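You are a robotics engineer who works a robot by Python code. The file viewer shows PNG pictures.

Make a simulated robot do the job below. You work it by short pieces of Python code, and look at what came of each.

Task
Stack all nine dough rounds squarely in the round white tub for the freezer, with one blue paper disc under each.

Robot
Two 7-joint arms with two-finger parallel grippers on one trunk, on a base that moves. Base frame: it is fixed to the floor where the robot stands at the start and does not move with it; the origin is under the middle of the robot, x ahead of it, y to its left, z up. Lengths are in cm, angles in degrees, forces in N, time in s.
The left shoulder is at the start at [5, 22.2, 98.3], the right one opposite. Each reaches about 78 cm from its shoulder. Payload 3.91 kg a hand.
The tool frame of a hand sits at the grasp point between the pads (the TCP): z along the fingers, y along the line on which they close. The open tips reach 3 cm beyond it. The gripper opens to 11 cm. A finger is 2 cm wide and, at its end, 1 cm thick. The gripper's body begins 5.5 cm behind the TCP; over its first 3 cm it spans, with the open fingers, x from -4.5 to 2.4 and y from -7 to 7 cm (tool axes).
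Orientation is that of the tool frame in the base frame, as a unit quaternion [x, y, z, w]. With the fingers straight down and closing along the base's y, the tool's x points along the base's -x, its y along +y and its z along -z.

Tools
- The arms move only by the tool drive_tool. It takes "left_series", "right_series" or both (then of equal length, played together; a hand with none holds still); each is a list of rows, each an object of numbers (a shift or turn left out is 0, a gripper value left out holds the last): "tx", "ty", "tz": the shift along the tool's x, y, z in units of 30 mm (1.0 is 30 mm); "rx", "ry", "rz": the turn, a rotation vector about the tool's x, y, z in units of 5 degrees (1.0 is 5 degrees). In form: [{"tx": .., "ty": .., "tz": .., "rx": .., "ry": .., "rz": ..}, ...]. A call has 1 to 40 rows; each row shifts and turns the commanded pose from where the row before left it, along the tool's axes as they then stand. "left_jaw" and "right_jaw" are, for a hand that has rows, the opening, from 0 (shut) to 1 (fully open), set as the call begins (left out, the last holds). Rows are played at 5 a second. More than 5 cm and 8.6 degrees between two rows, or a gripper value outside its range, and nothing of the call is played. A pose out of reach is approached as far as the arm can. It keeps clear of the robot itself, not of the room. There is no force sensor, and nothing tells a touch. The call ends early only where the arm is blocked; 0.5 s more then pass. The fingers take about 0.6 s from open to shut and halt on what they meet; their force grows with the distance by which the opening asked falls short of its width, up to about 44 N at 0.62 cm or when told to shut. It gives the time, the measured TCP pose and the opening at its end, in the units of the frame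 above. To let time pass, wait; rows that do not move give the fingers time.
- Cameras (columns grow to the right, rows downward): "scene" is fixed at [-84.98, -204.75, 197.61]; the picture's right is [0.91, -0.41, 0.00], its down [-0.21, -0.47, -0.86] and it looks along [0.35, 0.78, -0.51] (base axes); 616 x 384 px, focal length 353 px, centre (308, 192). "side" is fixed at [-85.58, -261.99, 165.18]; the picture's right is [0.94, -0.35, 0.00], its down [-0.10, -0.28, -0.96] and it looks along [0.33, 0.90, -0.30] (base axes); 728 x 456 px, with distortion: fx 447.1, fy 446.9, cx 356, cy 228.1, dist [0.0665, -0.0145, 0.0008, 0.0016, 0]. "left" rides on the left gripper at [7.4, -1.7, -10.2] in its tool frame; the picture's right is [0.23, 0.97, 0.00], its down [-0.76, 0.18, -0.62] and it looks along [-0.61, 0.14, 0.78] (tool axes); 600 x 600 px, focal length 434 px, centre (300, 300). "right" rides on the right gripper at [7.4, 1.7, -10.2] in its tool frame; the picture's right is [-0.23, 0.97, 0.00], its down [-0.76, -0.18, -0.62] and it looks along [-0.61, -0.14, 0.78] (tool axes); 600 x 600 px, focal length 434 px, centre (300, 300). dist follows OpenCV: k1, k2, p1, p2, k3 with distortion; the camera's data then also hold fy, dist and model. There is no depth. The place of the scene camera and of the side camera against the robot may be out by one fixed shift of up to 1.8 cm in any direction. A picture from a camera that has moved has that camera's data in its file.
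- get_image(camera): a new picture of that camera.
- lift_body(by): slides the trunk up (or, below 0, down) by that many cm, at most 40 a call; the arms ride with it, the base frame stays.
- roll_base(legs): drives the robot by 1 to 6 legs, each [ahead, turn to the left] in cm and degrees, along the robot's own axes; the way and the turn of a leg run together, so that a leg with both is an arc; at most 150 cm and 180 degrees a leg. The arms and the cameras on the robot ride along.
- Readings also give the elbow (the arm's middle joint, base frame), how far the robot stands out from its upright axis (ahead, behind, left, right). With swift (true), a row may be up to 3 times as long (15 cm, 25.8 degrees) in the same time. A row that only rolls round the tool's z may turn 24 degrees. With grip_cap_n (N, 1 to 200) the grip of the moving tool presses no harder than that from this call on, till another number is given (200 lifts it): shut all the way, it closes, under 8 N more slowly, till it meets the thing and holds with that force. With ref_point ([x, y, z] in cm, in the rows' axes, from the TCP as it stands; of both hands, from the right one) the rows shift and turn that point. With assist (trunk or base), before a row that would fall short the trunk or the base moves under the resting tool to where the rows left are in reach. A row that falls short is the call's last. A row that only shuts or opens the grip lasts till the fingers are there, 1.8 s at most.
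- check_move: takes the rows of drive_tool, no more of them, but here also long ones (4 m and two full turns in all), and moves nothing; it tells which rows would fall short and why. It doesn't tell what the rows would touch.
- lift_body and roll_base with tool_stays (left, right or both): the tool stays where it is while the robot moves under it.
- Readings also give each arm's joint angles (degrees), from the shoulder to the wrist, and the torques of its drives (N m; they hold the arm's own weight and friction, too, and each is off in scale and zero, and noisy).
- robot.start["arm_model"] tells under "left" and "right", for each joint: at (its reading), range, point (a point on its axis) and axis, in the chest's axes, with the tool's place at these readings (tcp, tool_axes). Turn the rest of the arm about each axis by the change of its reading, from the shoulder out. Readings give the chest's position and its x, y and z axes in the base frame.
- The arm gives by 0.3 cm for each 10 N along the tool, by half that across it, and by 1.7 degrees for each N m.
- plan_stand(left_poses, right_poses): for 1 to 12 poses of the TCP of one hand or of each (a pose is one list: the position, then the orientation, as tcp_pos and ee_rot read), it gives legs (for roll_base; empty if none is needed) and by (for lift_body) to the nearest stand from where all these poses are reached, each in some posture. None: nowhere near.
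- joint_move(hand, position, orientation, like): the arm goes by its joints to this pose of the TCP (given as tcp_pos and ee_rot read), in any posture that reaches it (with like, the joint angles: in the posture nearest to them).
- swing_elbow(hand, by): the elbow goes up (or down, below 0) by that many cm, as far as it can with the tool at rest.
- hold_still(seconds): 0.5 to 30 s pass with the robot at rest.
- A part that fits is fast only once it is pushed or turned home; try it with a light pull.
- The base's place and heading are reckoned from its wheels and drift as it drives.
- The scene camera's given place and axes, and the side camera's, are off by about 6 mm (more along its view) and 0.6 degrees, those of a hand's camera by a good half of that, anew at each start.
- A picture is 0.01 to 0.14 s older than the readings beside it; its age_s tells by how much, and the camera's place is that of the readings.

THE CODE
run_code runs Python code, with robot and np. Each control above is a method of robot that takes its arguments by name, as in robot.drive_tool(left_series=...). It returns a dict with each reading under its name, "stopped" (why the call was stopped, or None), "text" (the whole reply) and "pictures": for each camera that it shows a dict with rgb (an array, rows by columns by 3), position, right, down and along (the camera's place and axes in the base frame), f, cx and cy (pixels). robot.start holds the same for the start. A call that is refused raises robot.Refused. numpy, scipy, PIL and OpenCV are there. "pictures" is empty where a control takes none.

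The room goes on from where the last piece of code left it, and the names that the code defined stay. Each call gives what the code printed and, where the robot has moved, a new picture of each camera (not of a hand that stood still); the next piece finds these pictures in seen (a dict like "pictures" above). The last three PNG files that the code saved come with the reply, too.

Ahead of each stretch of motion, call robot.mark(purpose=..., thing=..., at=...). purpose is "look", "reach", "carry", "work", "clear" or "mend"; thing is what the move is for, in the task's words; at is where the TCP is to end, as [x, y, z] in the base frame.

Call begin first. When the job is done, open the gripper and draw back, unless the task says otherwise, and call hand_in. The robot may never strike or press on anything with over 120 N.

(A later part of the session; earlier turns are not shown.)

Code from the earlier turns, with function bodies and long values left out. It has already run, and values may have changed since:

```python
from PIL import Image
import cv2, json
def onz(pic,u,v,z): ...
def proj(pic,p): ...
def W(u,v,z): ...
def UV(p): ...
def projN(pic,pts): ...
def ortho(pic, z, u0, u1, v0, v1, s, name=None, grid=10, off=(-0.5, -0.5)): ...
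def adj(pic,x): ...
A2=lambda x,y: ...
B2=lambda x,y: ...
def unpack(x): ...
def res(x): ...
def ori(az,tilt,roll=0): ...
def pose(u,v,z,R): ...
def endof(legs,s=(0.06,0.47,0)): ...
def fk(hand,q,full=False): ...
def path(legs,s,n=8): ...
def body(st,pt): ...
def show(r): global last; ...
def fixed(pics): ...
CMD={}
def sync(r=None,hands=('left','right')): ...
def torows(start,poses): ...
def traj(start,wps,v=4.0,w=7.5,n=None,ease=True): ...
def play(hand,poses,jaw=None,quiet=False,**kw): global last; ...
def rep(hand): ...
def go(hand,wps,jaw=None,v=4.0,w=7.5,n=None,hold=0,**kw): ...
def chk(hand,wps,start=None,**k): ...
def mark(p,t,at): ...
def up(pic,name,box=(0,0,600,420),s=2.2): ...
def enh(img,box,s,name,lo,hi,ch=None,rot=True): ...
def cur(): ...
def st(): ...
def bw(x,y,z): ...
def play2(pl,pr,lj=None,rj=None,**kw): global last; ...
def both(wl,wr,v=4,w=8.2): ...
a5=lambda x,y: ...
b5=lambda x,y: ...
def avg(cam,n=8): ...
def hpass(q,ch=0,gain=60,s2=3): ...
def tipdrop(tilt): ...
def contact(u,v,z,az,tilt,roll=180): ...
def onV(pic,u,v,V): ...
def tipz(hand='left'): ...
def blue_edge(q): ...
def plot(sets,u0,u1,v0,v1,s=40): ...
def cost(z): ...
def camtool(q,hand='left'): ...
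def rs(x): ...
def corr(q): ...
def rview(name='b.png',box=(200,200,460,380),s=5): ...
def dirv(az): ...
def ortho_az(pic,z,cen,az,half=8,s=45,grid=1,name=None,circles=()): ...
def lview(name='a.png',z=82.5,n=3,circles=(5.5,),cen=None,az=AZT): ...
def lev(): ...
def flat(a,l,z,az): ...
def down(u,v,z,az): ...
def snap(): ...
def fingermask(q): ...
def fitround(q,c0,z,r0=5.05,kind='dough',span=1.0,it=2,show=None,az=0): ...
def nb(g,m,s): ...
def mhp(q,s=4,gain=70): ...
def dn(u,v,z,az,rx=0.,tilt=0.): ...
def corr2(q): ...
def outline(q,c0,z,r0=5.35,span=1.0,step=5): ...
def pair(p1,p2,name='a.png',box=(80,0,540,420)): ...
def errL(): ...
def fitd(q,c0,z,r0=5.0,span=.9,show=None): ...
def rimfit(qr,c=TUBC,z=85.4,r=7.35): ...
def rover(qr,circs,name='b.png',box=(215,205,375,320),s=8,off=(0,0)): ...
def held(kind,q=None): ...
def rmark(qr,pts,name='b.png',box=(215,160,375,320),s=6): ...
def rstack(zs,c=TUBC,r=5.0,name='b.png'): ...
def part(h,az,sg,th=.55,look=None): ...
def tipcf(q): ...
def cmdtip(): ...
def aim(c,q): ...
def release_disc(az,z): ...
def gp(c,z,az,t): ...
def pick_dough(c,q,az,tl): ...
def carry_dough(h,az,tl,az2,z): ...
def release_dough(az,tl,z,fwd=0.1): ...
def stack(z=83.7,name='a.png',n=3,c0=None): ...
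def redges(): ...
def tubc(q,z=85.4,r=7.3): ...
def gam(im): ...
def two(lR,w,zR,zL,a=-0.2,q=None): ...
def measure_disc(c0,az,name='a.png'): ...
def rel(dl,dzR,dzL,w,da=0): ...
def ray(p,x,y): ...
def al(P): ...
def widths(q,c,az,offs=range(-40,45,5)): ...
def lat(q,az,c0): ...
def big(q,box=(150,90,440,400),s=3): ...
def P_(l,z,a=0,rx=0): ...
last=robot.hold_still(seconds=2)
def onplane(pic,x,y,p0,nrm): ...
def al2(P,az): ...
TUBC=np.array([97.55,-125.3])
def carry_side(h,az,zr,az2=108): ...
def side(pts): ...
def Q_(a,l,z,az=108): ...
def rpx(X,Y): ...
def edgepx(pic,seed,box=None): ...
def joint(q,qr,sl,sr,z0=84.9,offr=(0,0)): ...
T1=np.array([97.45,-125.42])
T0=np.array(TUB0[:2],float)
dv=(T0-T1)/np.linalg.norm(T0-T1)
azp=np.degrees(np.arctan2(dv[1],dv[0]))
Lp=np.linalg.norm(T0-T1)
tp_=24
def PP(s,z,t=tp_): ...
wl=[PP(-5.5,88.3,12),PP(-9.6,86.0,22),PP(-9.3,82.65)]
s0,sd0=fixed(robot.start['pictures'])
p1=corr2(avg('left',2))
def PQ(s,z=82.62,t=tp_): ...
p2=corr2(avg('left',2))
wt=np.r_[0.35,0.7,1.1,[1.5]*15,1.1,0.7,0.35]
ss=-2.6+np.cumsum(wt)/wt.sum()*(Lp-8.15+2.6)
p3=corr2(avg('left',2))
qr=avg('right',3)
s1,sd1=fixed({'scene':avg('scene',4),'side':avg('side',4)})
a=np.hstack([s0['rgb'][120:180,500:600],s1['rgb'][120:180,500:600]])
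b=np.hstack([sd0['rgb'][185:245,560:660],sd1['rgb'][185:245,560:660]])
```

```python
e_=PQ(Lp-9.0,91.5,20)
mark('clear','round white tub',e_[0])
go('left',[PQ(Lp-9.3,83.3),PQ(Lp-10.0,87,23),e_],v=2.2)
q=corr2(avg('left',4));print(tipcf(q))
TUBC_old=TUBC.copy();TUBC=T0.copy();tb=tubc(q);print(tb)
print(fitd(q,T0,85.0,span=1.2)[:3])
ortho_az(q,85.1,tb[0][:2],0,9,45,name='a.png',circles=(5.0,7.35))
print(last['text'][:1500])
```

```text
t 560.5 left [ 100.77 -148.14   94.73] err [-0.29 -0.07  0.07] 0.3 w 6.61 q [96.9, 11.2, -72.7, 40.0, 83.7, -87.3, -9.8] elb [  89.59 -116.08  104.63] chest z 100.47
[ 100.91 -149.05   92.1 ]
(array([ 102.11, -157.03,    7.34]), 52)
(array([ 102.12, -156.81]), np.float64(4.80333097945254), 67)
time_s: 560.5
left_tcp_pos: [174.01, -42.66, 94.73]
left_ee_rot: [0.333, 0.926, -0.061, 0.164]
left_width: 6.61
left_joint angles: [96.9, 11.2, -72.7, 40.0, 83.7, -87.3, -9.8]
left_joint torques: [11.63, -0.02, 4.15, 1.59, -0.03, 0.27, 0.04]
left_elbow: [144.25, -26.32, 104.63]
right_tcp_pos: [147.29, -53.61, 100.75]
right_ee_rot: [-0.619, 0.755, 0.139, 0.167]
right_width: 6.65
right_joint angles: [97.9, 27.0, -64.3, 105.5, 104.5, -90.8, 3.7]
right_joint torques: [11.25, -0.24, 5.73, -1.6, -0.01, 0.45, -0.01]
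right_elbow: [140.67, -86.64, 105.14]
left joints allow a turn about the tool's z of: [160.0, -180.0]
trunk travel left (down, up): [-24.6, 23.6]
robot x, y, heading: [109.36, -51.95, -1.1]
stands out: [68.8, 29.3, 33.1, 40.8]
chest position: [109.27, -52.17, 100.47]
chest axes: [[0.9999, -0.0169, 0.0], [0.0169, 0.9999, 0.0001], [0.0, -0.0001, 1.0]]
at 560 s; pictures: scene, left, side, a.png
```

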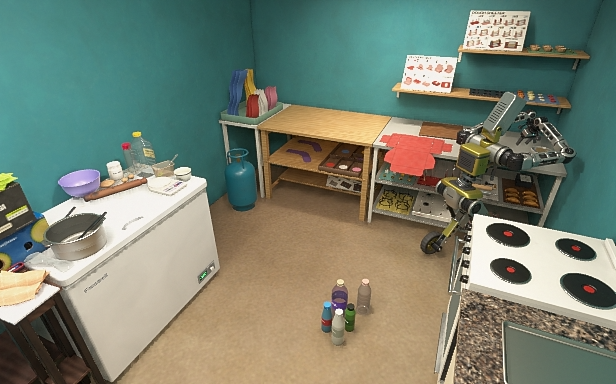

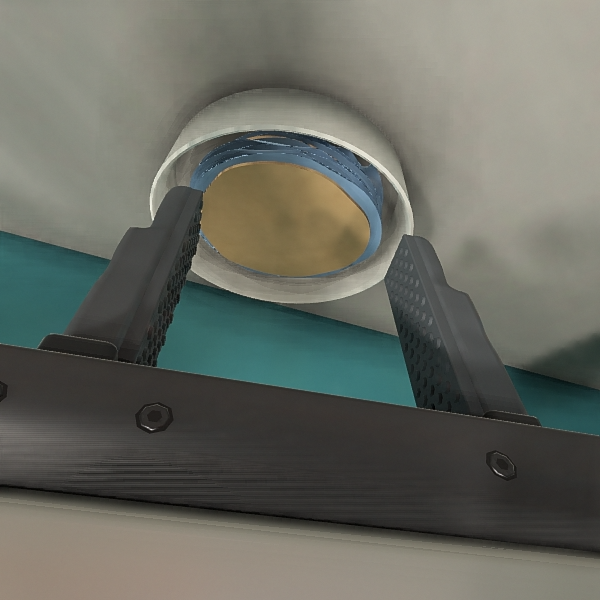

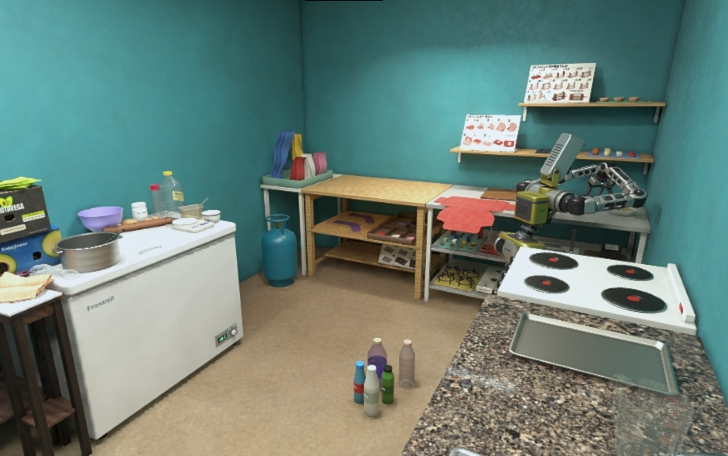

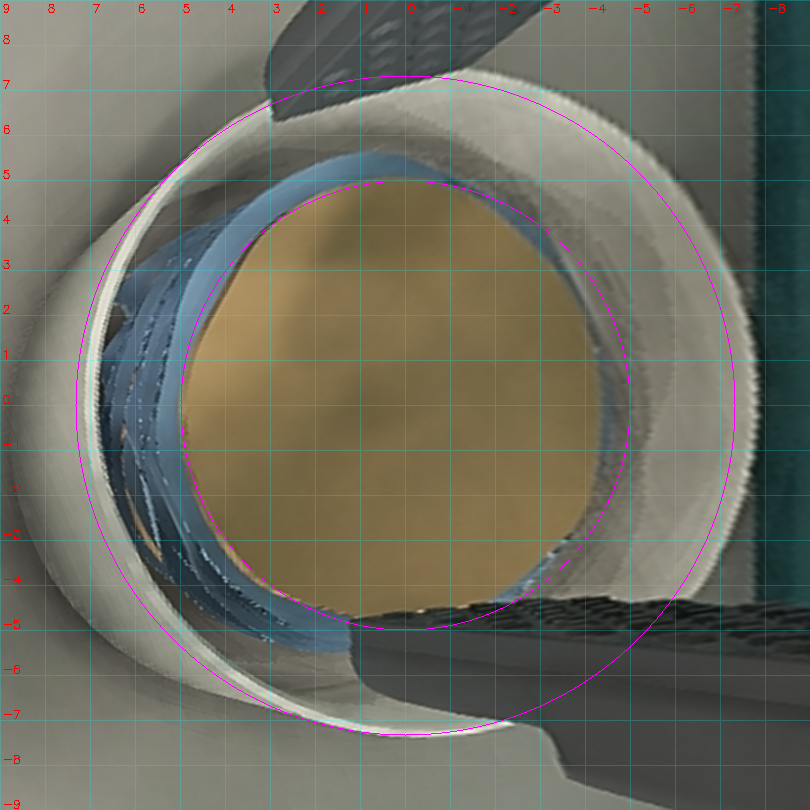

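```python
e_=dn(110,-119.5,91.5,137)
mark('mend','red carton blank',W(73.5,-63,94))
go('left',[contact(104.5,-135,92.5,-66,8,0),e_],jaw=1.0,v=4.2)
r=robot.roll_base(legs=[[-28,43]]);last=r;sync();print(r['stopped'],st());rep('left');rep('right')
print(r['text'][-400:])
```

```text
t 562.7 left [ 109.82 -119.52   94.52] err [-0.18 -0.02  0.02] 0.1 w 11.0 q [98.5, 50.4, -77.4, 67.8, 87.7, -109.7, 17.5] elb [ 94.61 -96.73 103.59] chest z 100.51
None [  21.63 -102.3     1.6 ]
t 565.3 left [ 71.84 -63.11  94.67] err [0. 0. 0.] 0.0 w 11.0 q [98.5, 50.2, -77.2, 67.3, 87.8, -110.0, 17.5] elb [ 45.36 -57.63 103.8 ] chest z 100.48
t 565.3 right [  59.24 -102.12  100.8 ] err [0. 0. 0.] 0.0 w 6.65 q [97.8, 27.0, -64.2, 105.5, 104.5, -90.9, 3.3] elb [  53.98 -135.49  104.72] chest z 100.48
[97.8, 27.0, -64.2, 105.5, 104.5, -90.9, 3.3]
right_joint torques: [10.94, -0.59, 5.52, -1.66, -0.01, 0.47, 0.0]
right_elbow: [130.78, -64.57, 104.72]
trunk travel left (down, up): [-24.6, 23.6]
robot x, y, heading: [84.52, -61.55, 43.6]
stands out: [56.2, 29.3, 50.2, 40.8]
chest position: [84.15, -61.61, 100.48]
chest axes: [[0.7248, 0.689, 0.0001], [-0.689, 0.7248, -0.0002], [-0.0002, 0.0, 1.0]]
at 565 s; pictures: scene, right, left, side
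```

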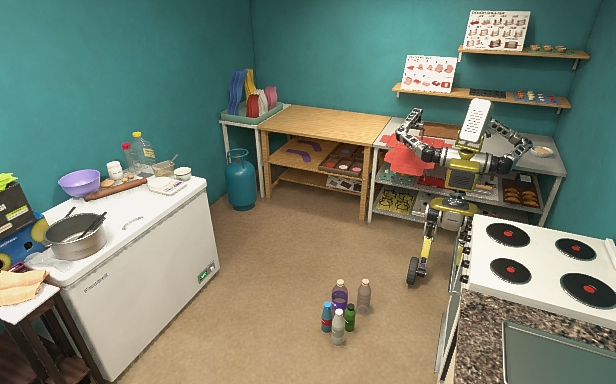

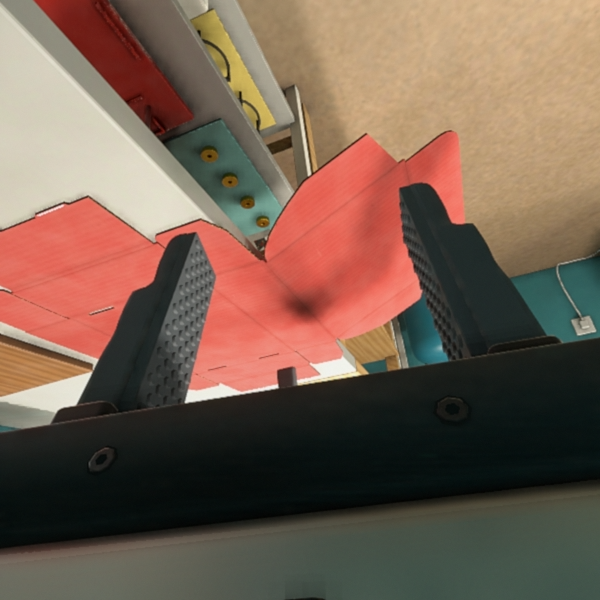

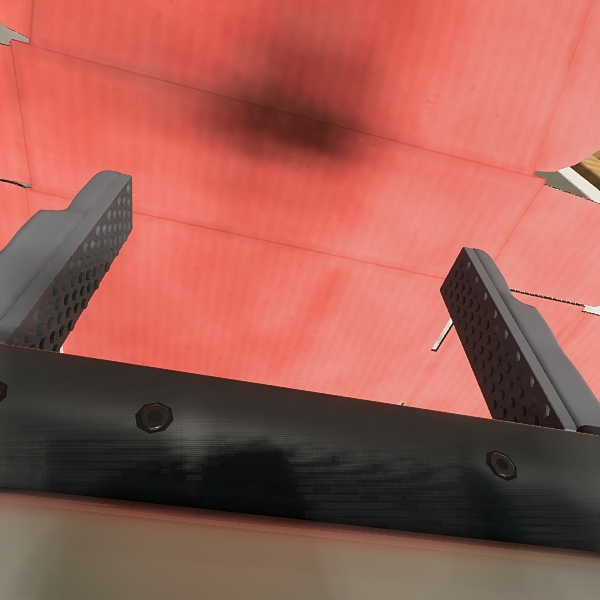

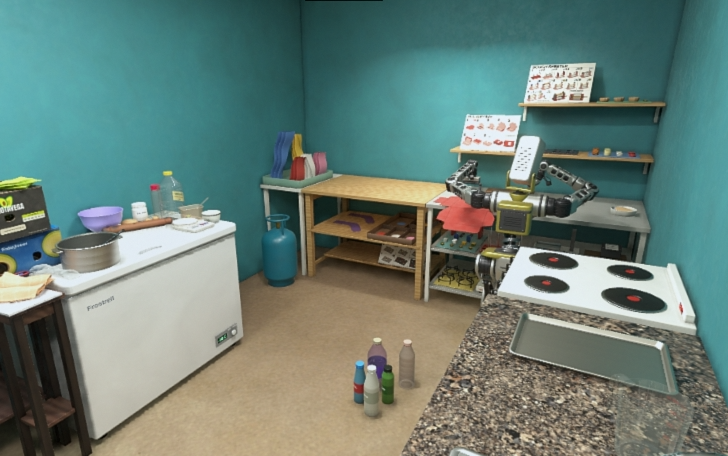

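```python
ql=corr2(avg('left',6));qr=avg('right',6)
def enh(p):
    t=dict(p);f=p['f32'];g=f[...,1];h=g-cv2.GaussianBlur(g,(0,0),3)
    t['rgb']=np.clip(f+h[...,None]*4,0,255).astype('u1');return t
a=ortho(enh(ql),82.25,56,92,-85,-42,22,grid=5);b=ortho(enh(qr),82.25,40,110,-100,-30,14,grid=5)
Image.fromarray(a).save('a.png');Image.fromarray(b).save('b.png')
Image.fromarray(enh(qr)['rgb'][100:400,150:500]).rotate(180).resize((1400,1200),Image.LANCZOS).save('c.png')
```

```text
at 565 s; pictures: a.png, b.png, c.png
```

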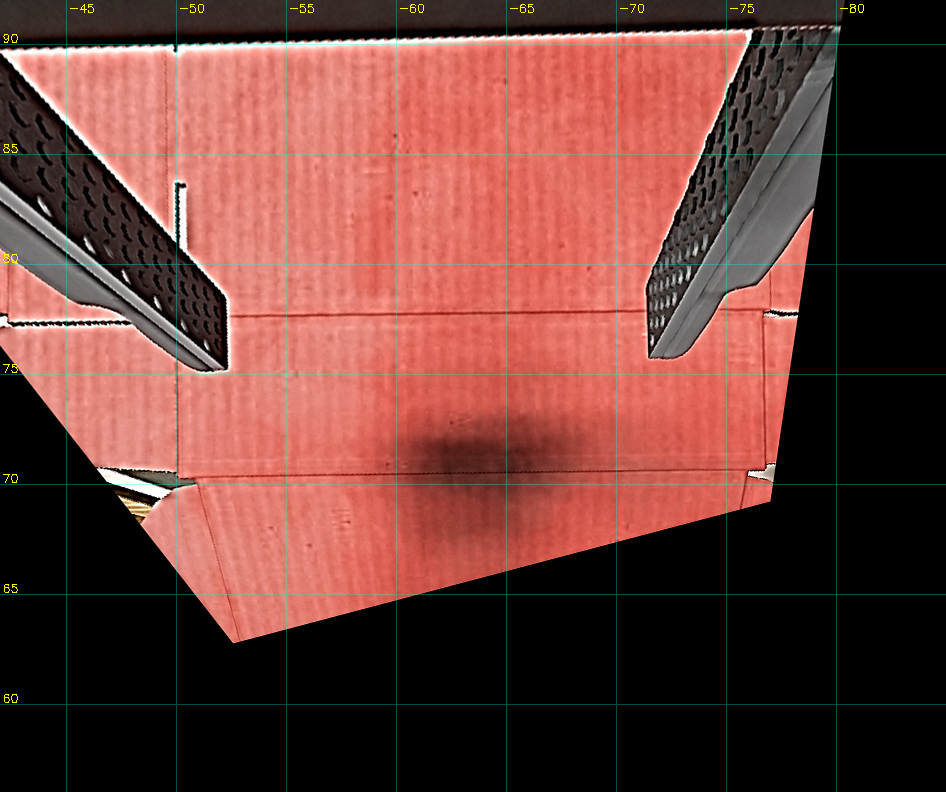

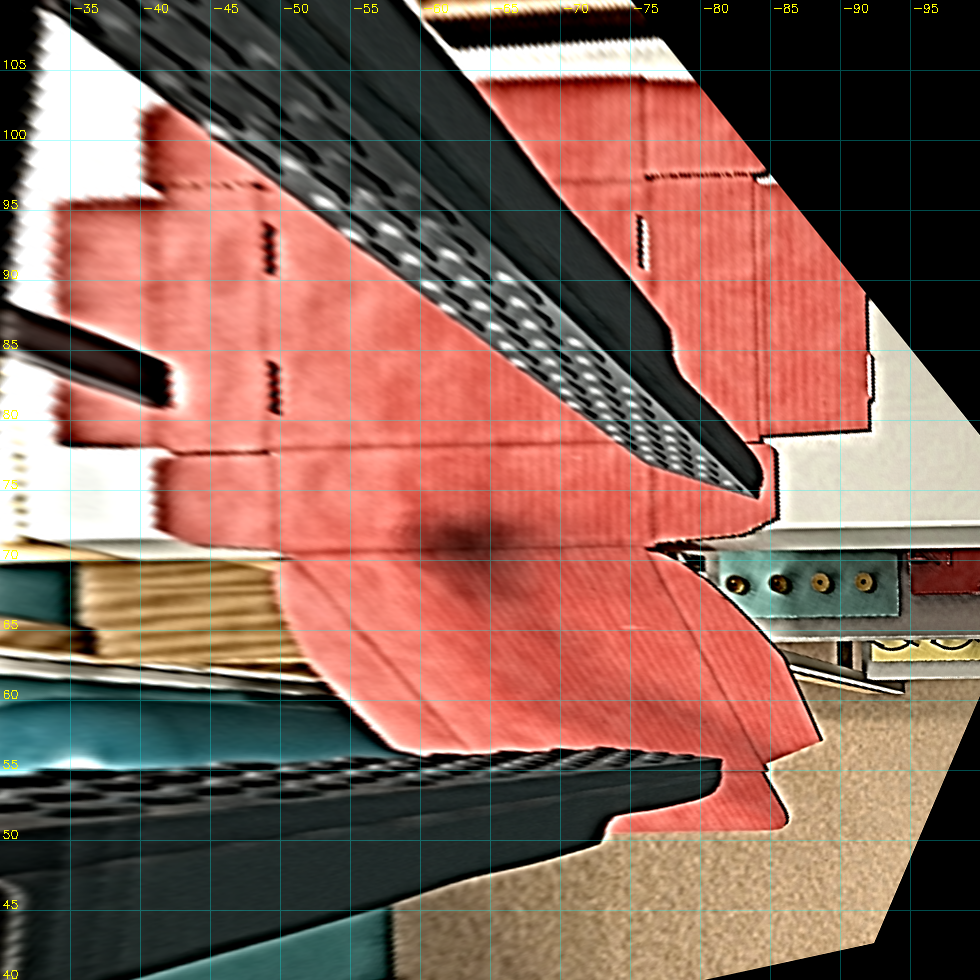

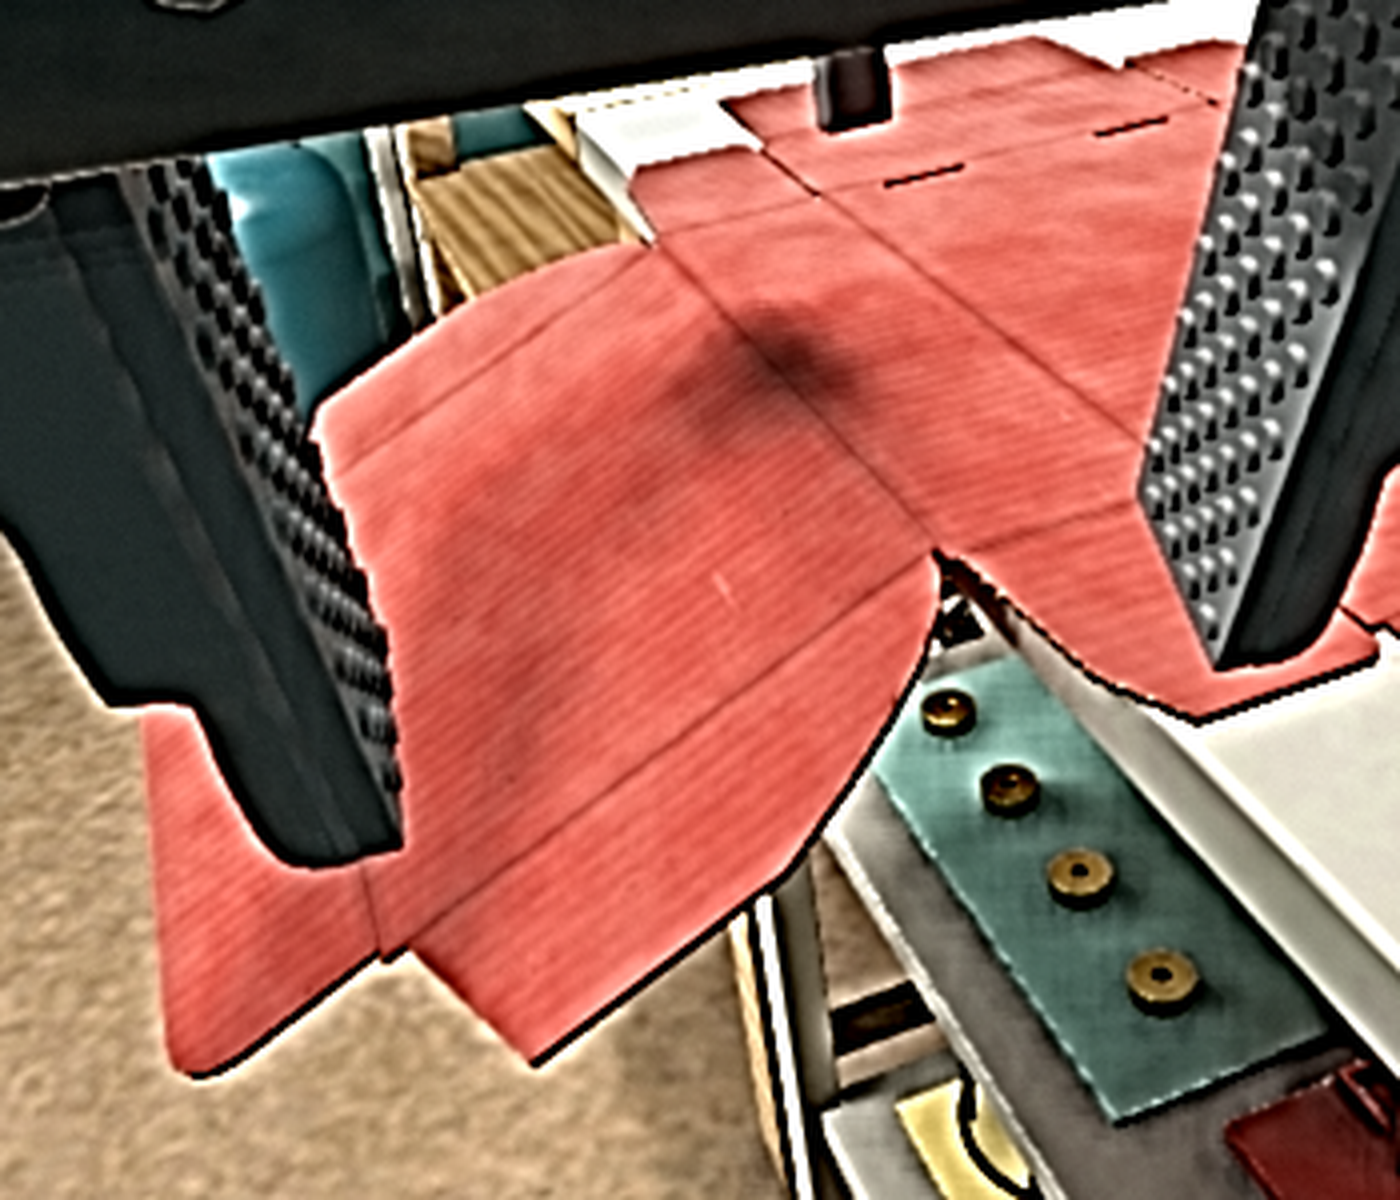

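```python
def cpx(X,Y): return (500-X/4,400-Y/4-1.3)
for nm,p in dict(hinge=(935,550),earfront=(412,950),tuckcrease=(385,960),tuckend=(185,1078)).items():
    P=UV(onplane(qr,*cpx(*p),(60,-76.15),dirv(90.8)));d_=P-np.array([70.65,-76,82.25]);print(nm,P.round(2),'s %.1f ang %.1f'%(np.hypot(d_[0],d_[2]),np.degrees(np.arctan2(d_[2],-d_[0]))))
print(UV(onz(qr,*cpx(533,1065),73.6)))
AZL,TLL=76,95
RL=ori(AZL,TLL,0)
def LF(th,v=-74.0,s=20.8,gap=1.35):
    a=np.radians(th);p=np.array([70.6-s*np.cos(a)-gap*np.sin(a),v,82.1+s*np.sin(a)-gap*np.cos(a)])
    return (W(*p)-RL.apply([0,0,3]),RL)
def RT(u,v,z,az,t): R=ori(az,t,0);return (W(u,v,z)-R.apply([0,0,3]),R)
wr=[RT(55,-94,85,AZL,55),RT(52.5,-87,71,AZL,88),LF(-30,-80,gap=3.6),LF(-30,gap=3.3)]
chk('right',wr+[LF(a) for a in(-20,-10,0,10,20,30,40)])
wl=[dn(74.3,-63.4,84.5,180.8),dn(74.3,-63.4,81.9,180.8)]
chk('left',wl+[dn(73,-84,81.9,180)])
print(CMD['right'][1].apply([0,0,1]),RL.apply([0,0,1]))
```

```text
hinge [ 70.86 -76.    81.97] s 0.3 ang -127.0
earfront [ 55.28 -76.22  74.53] s 17.2 ang -26.7
tuckcrease [ 54.57 -76.23  74.5 ] s 17.9 ang -25.7
tuckend [ 49.1  -76.3   72.88] s 23.5 ang -23.5
[ 57.44 -80.46  73.6 ]
every row is in reach
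every row is in reach
[-0.24  0.35 -0.91] [-0.47  0.88  0.09]
at 565 s; pictures: scene, side
```

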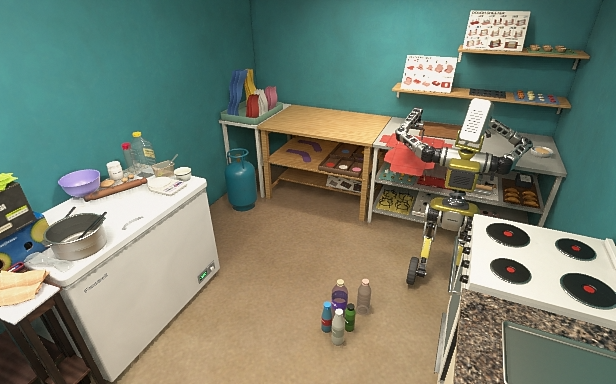

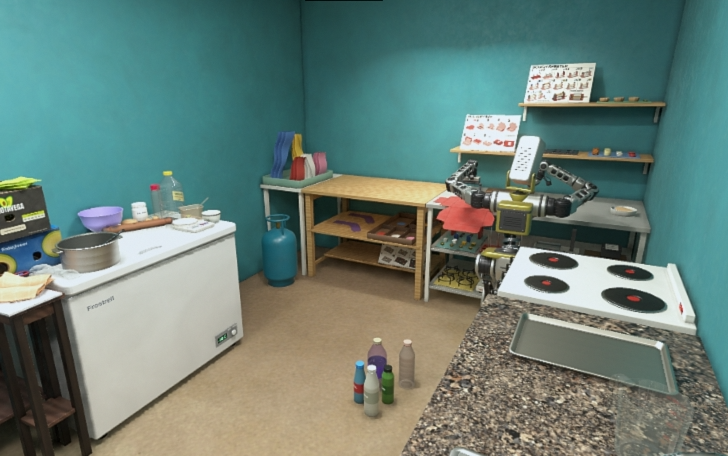

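```python
wr=[RT(55,-94,85,AZL,55),RT(53,-87,71.5,AZL,88),LF(-29,-80,20.3,3.6),LF(-29,-74,20.3,3.3)]
wl=[dn(74.4,-63.4,85.0,180.8),dn(74.4,-63.4,82.9,180.8)]
pl,pr=both(wl,wr,v=3.6)
mark('mend','red carton blank',wr[-1][0])
play2(pl,pr,lj=1.0,rj=0.0)
ql=corr2(avg('left',3));qr=avg('right',4);print(tipcf(ql),lev())
Image.fromarray(qr['rgb']).rotate(180).resize((1000,1000),Image.LANCZOS).save('b.png')
ortho(enh(ql),82.25,64,88,-80,-46,26,grid=5,name='a.png');
```

```text
t 568.7 left [ 74.32 -63.42  85.92] err [-0.08 -0.02  0.02] 0.1 w 11.0 q [88.7, 48.1, -78.0, 64.5, 84.4, -99.5, 15.1] elb [ 46.45 -58.33 100.37] chest z 100.48
t 568.7 right [ 53.77 -76.91  69.31] err [ 0.04 -0.01  0.2 ] 0.3 w 0.0 q [26.3, 0.2, -77.8, 74.1, 16.7, 14.3, 9.1] elb [  40.16 -122.04   73.81] chest z 100.48
[ 74.33 -63.56  83.09] -0.04
at 569 s; pictures: scene, right, left, side, b.png, a.png
```

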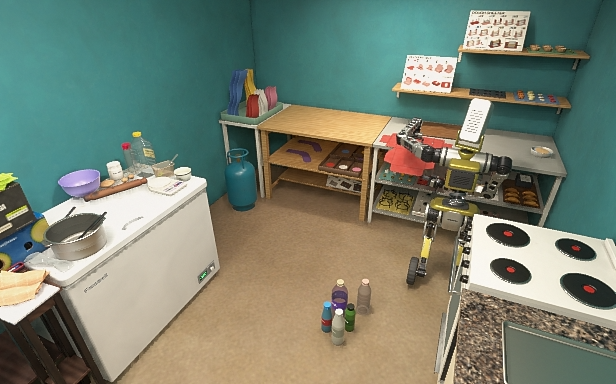

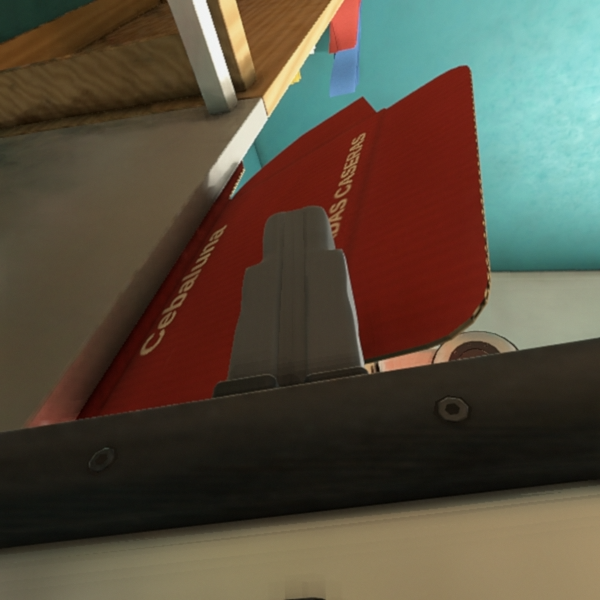

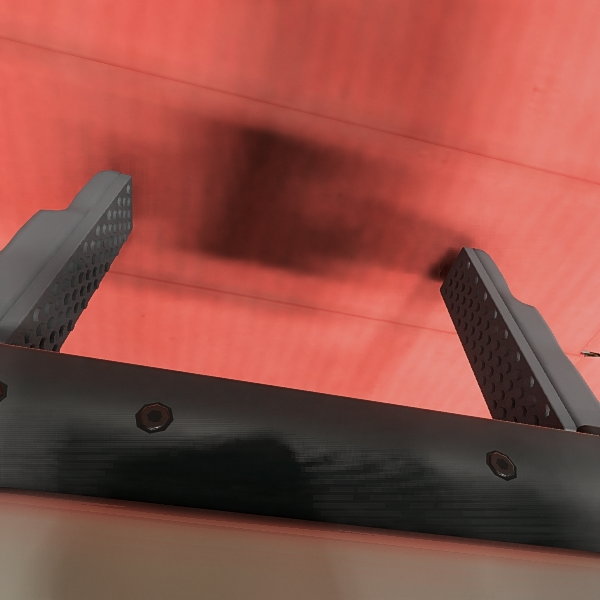

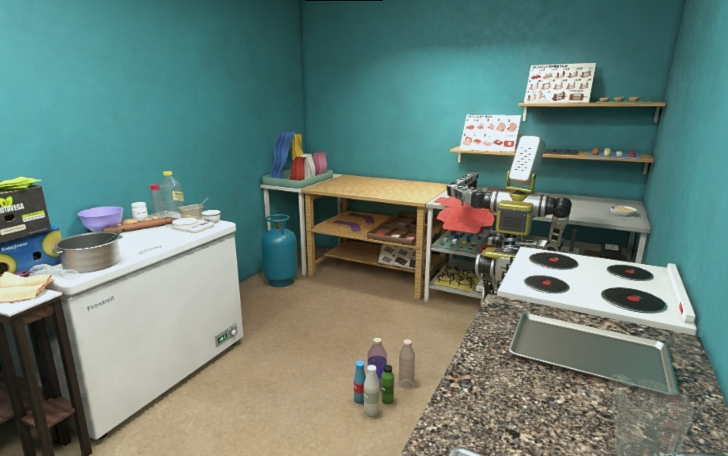

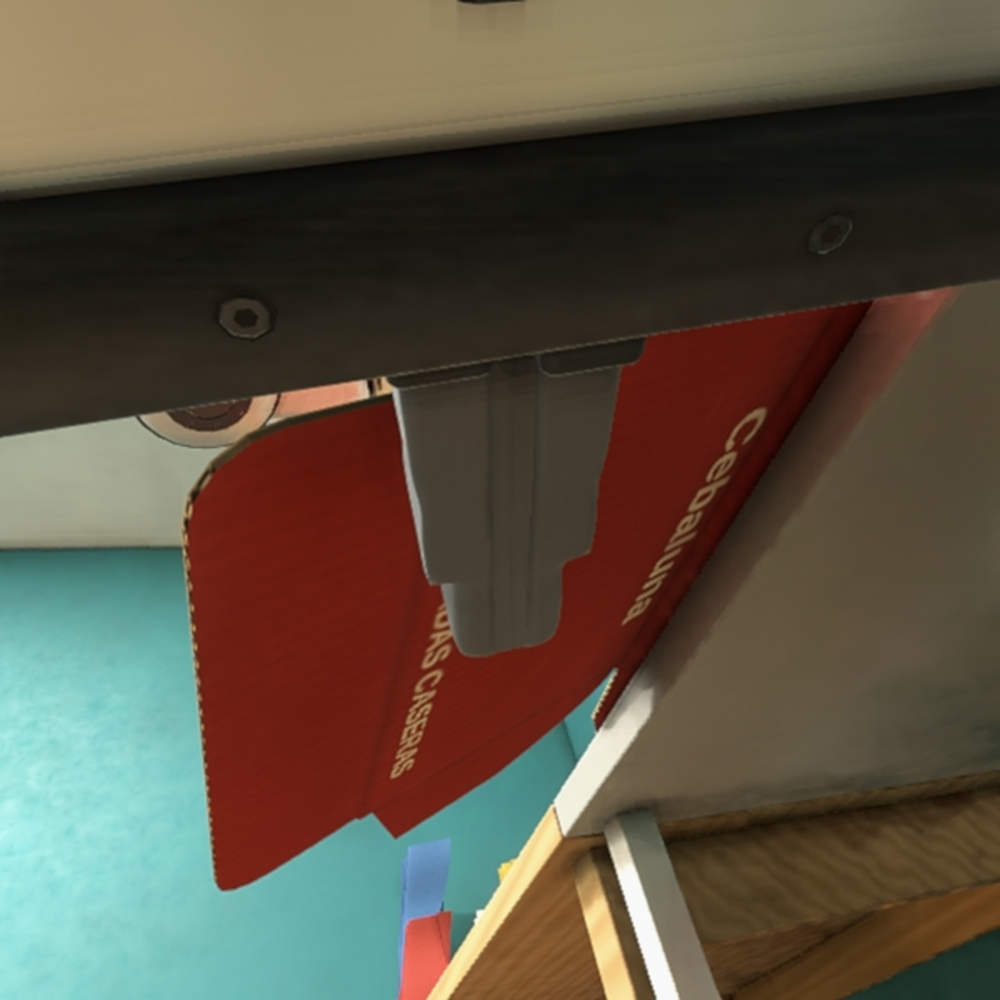

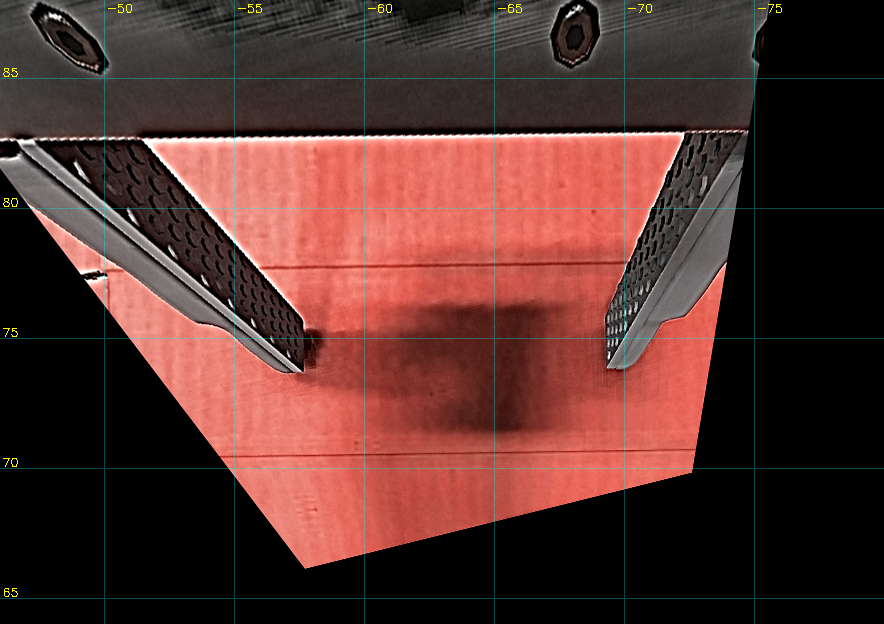

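```python
def lidang(qr,pts):
    out={}
    for nm,p in pts.items():
        P=UV(onplane(qr,p[0],p[1]-1.3,(60,-51.1),dirv(90.8)));d_=P-np.array([70.35,-51,82.1]);out[nm]=(round(float(np.hypot(d_[0],d_[2])),1),round(float(np.degrees(np.arctan2(d_[2],-d_[0]))),1))
    print(out)
lidang(qr,dict(crease=(378,111),end=(469,66)))
go('left',[dn(74.15,-63.4,81.92,180.8)],v=0.8);print(lev())
S_=20.3
go('right',[LF(-26,-74,S_,1.6)]+[LF(a,-74,S_,1.15) for a in(-15,-5,5)],v=1.8)
qa=avg('right',2);ql=avg('left',1);rep('left')
Image.fromarray(np.hstack([qa['rgb'],ql['rgb']])).save('a.png')
```

```text
{'crease': (17.5, -25.3), 'end': (24.3, -23.6)}
t 569.4 left [ 74.29 -63.5   85.31] err [ 0.14 -0.1   0.39] 0.3 w 11.0 q [87.7, 48.8, -77.8, 65.5, 84.2, -98.4, 15.4] elb [ 46.06 -57.94  99.95] chest z 100.49
0.02
t 572.3 right [ 49.61 -76.79  82.49] err [0.06 0.11 0.03] 0.3 w 0.0 q [21.7, 0.0, -70.0, 103.0, 14.8, -14.4, 6.3] elb [  38.41 -122.08   73.04] chest z 100.47
t 572.3 left [ 74.28 -63.51  85.3 ] err [ 0.13 -0.11  0.38] 0.3 w 11.0 q [87.7, 48.8, -77.8, 65.5, 84.2, -98.5, 15.4] elb [ 46.06 -57.94  99.95] chest z 100.47
at 572 s; pictures: scene, right, left, side, a.png
```

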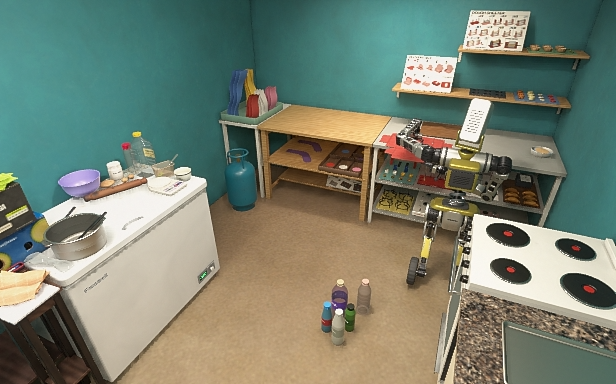

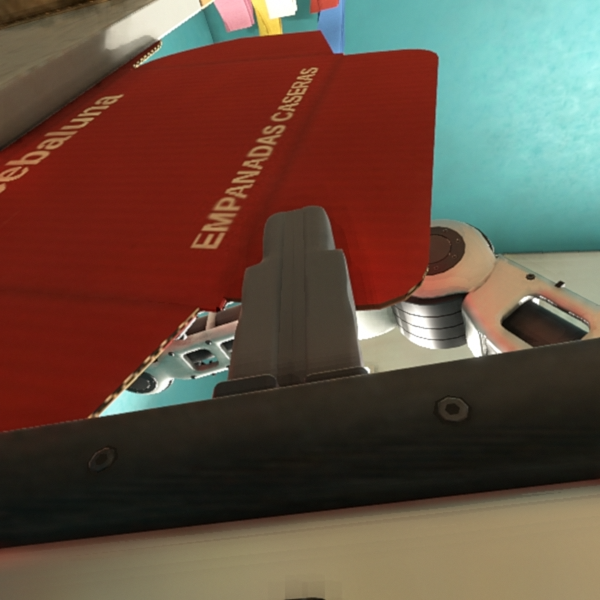

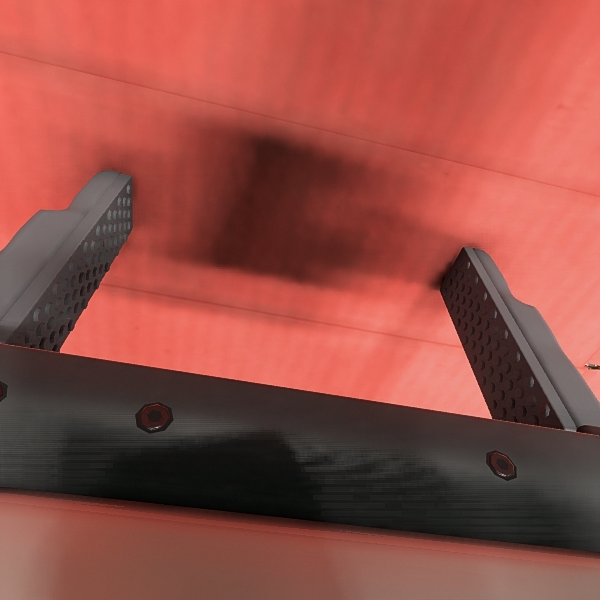

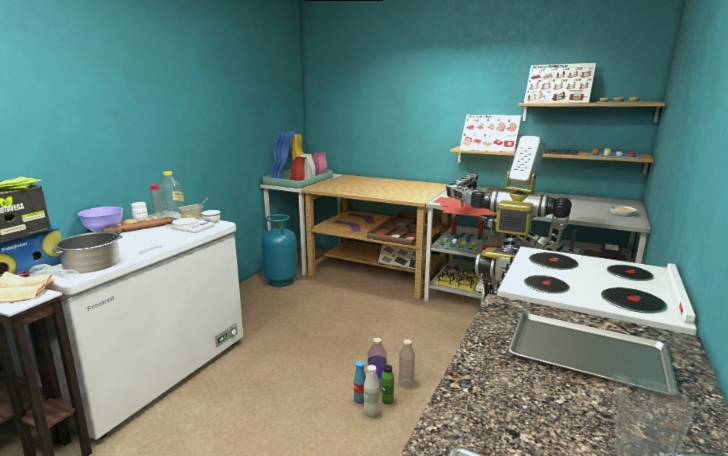

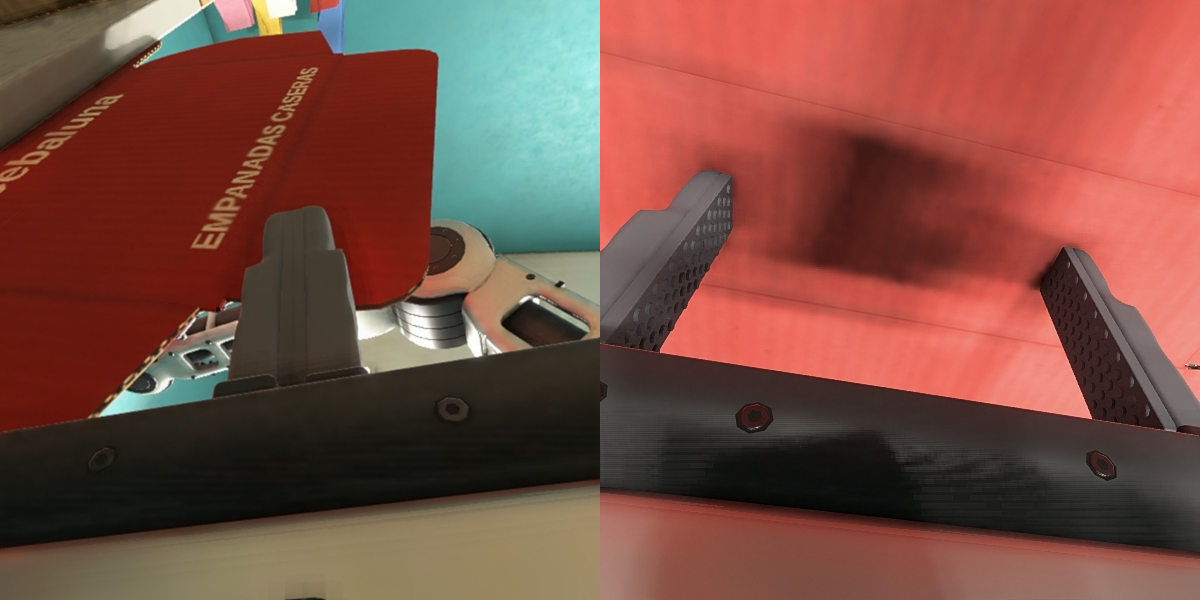

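```python
lidang(qa,dict(crease=(340,55),end=(437,53)))
go('right',[LF(a,-74,S_,1.15) for a in(-5,-17)],v=2.2)
qb=avg('right',2)
Image.fromarray(qb['rgb']).resize((1200,1200),Image.LANCZOS).save('a.png')
```

```text
{'crease': (17.6, 4.9), 'end': (24.4, 5.8)}
t 573.7 right [ 50.88 -76.84  74.83] err [0.08 0.06 0.03] 0.3 w 0.0 q [22.1, 1.9, -74.0, 89.5, 15.5, 1.3, 6.1] elb [  38.23 -123.02   73.29] chest z 100.47
at 574 s; pictures: scene, right, side, a.png
```

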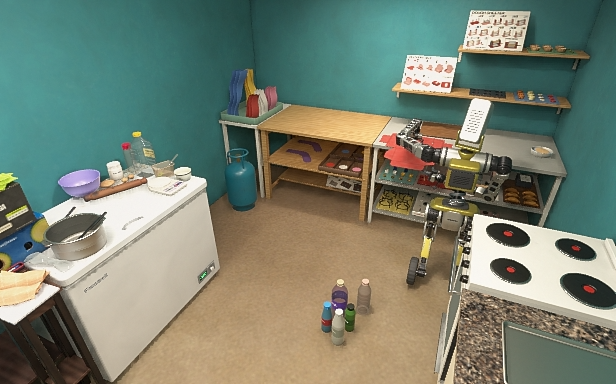

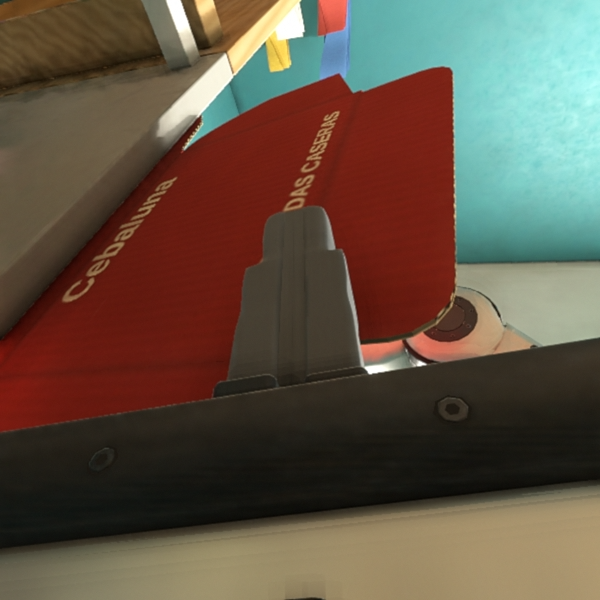

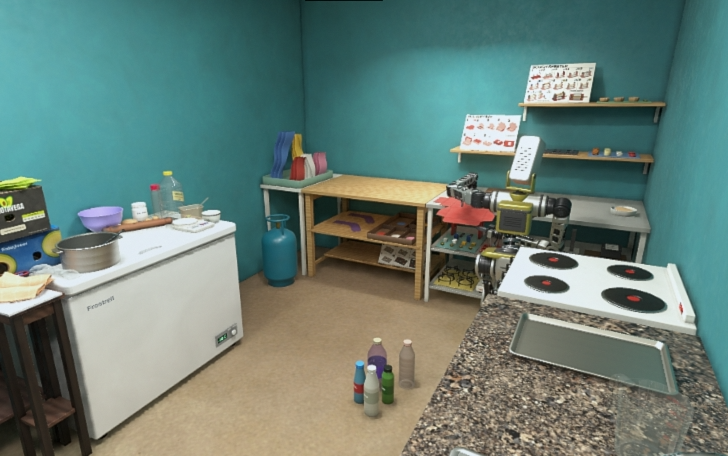

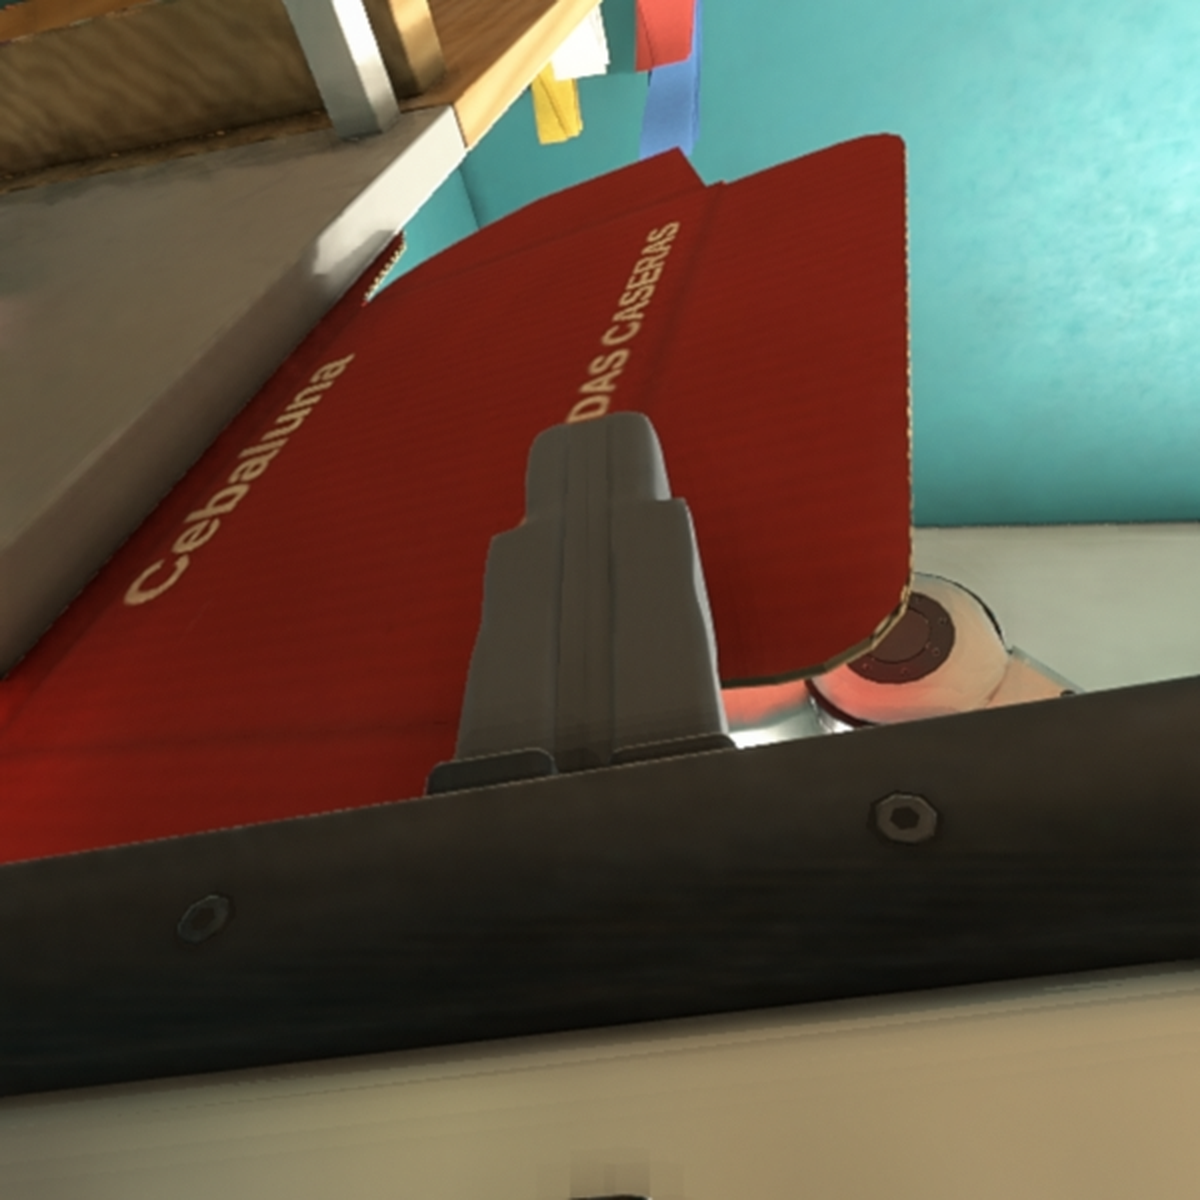

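```python
lidang(qb,dict(crease=(360,92),end=(452,69)))
# how the lid lay at the start: project the flat model at the original place
def blank_pts(du,dv_,th):
    a=np.radians(th);out=[]
    for s,v in [(0,12.6),(17.8,12.6),(24.3,11.5),(24.3,-11.5),(17.8,-12.6),(0,-12.6),(17,19),(17,-19)]:
        out.append(W(70.5+du-s*np.cos(a),-63.4+dv_+v,82.25+s*np.sin(a)))
    return np.array(out)
ims=[]
for pic,box in((s0,(395,130,475,180)),(sd0,(450,192,535,232))):
    S=16;im=np.array(Image.fromarray(pic['rgb']).crop(box).resize(((box[2]-box[0])*S,(box[3]-box[1])*S),Image.LANCZOS))
    for th,col in((0,(255,255,0)),(-8,(0,255,255))):
        x,y=projN(pic,blank_pts(-1.9,-20.3,th))
        for a,b in zip(x,y): cv2.circle(im,(int((a-box[0])*S),int((b-box[1])*S)),4,col,-1)
    ims.append(im[:,:1280])
Image.fromarray(np.vstack(ims)).save('a.png')
```

```text
{'crease': (17.8, -11.0), 'end': (24.4, -9.5)}
at 574 s; pictures: a.png
```

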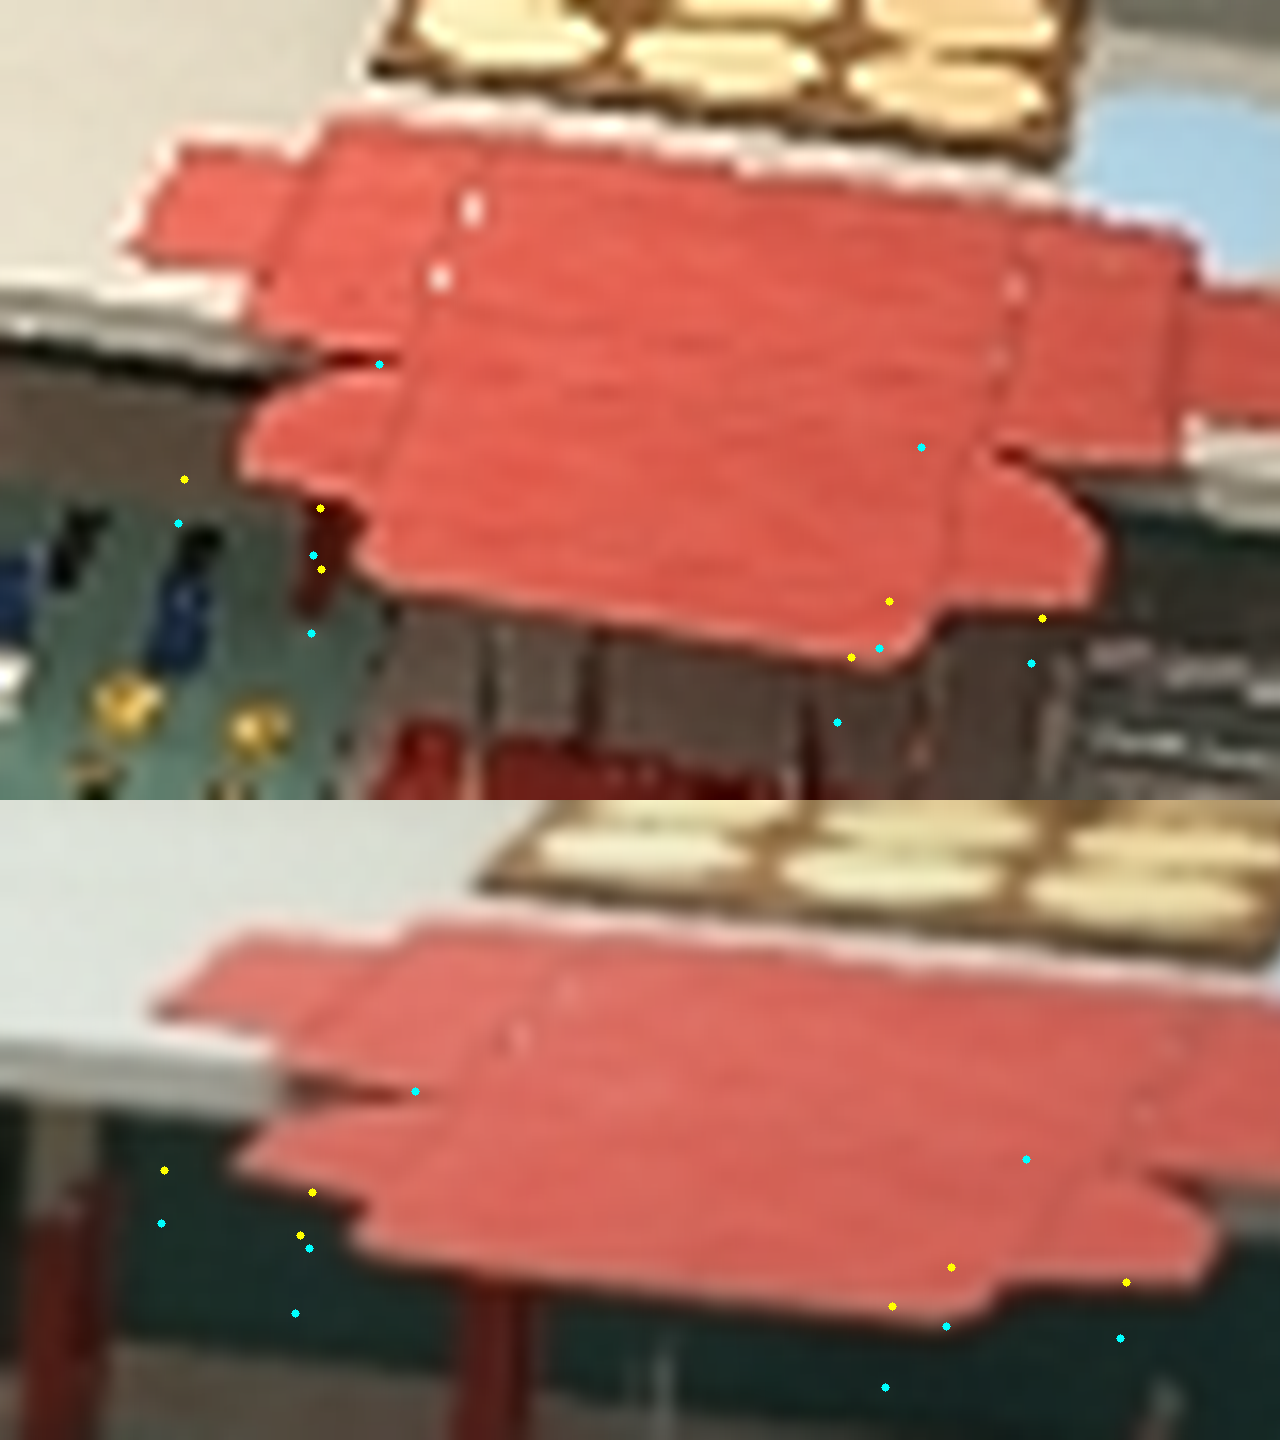

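```python
go('right',[LF(a,-74,S_,1.2) for a in(-5,6,16.3)],v=2.2)
qa=avg('right',2)
go('right',[LF(a,-74,S_,1.2) for a in(5,-6)],v=2.2)
qb=avg('right',2)
Image.fromarray(np.hstack([qa['rgb'],qb['rgb']])).resize((1800,900),Image.LANCZOS).save('a.png')
```

```text
t 575.5 right [ 50.17 -77.01  86.49] err [ 0.12 -0.12  0.11] 0.1 w 0.0 q [24.7, -1.5, -67.9, 107.4, 16.2, -21.5, 7.8] elb [  39.84 -121.22   73.79] chest z 100.47
t 576.9 right [ 49.93 -76.78  78.6 ] err [0.11 0.12 0.08] 0.3 w 0.0 q [21.2, 1.5, -71.9, 96.8, 15.0, -6.4, 5.8] elb [  37.9  -122.66   72.77] chest z 100.47
at 577 s; pictures: scene, right, side, a.png
```

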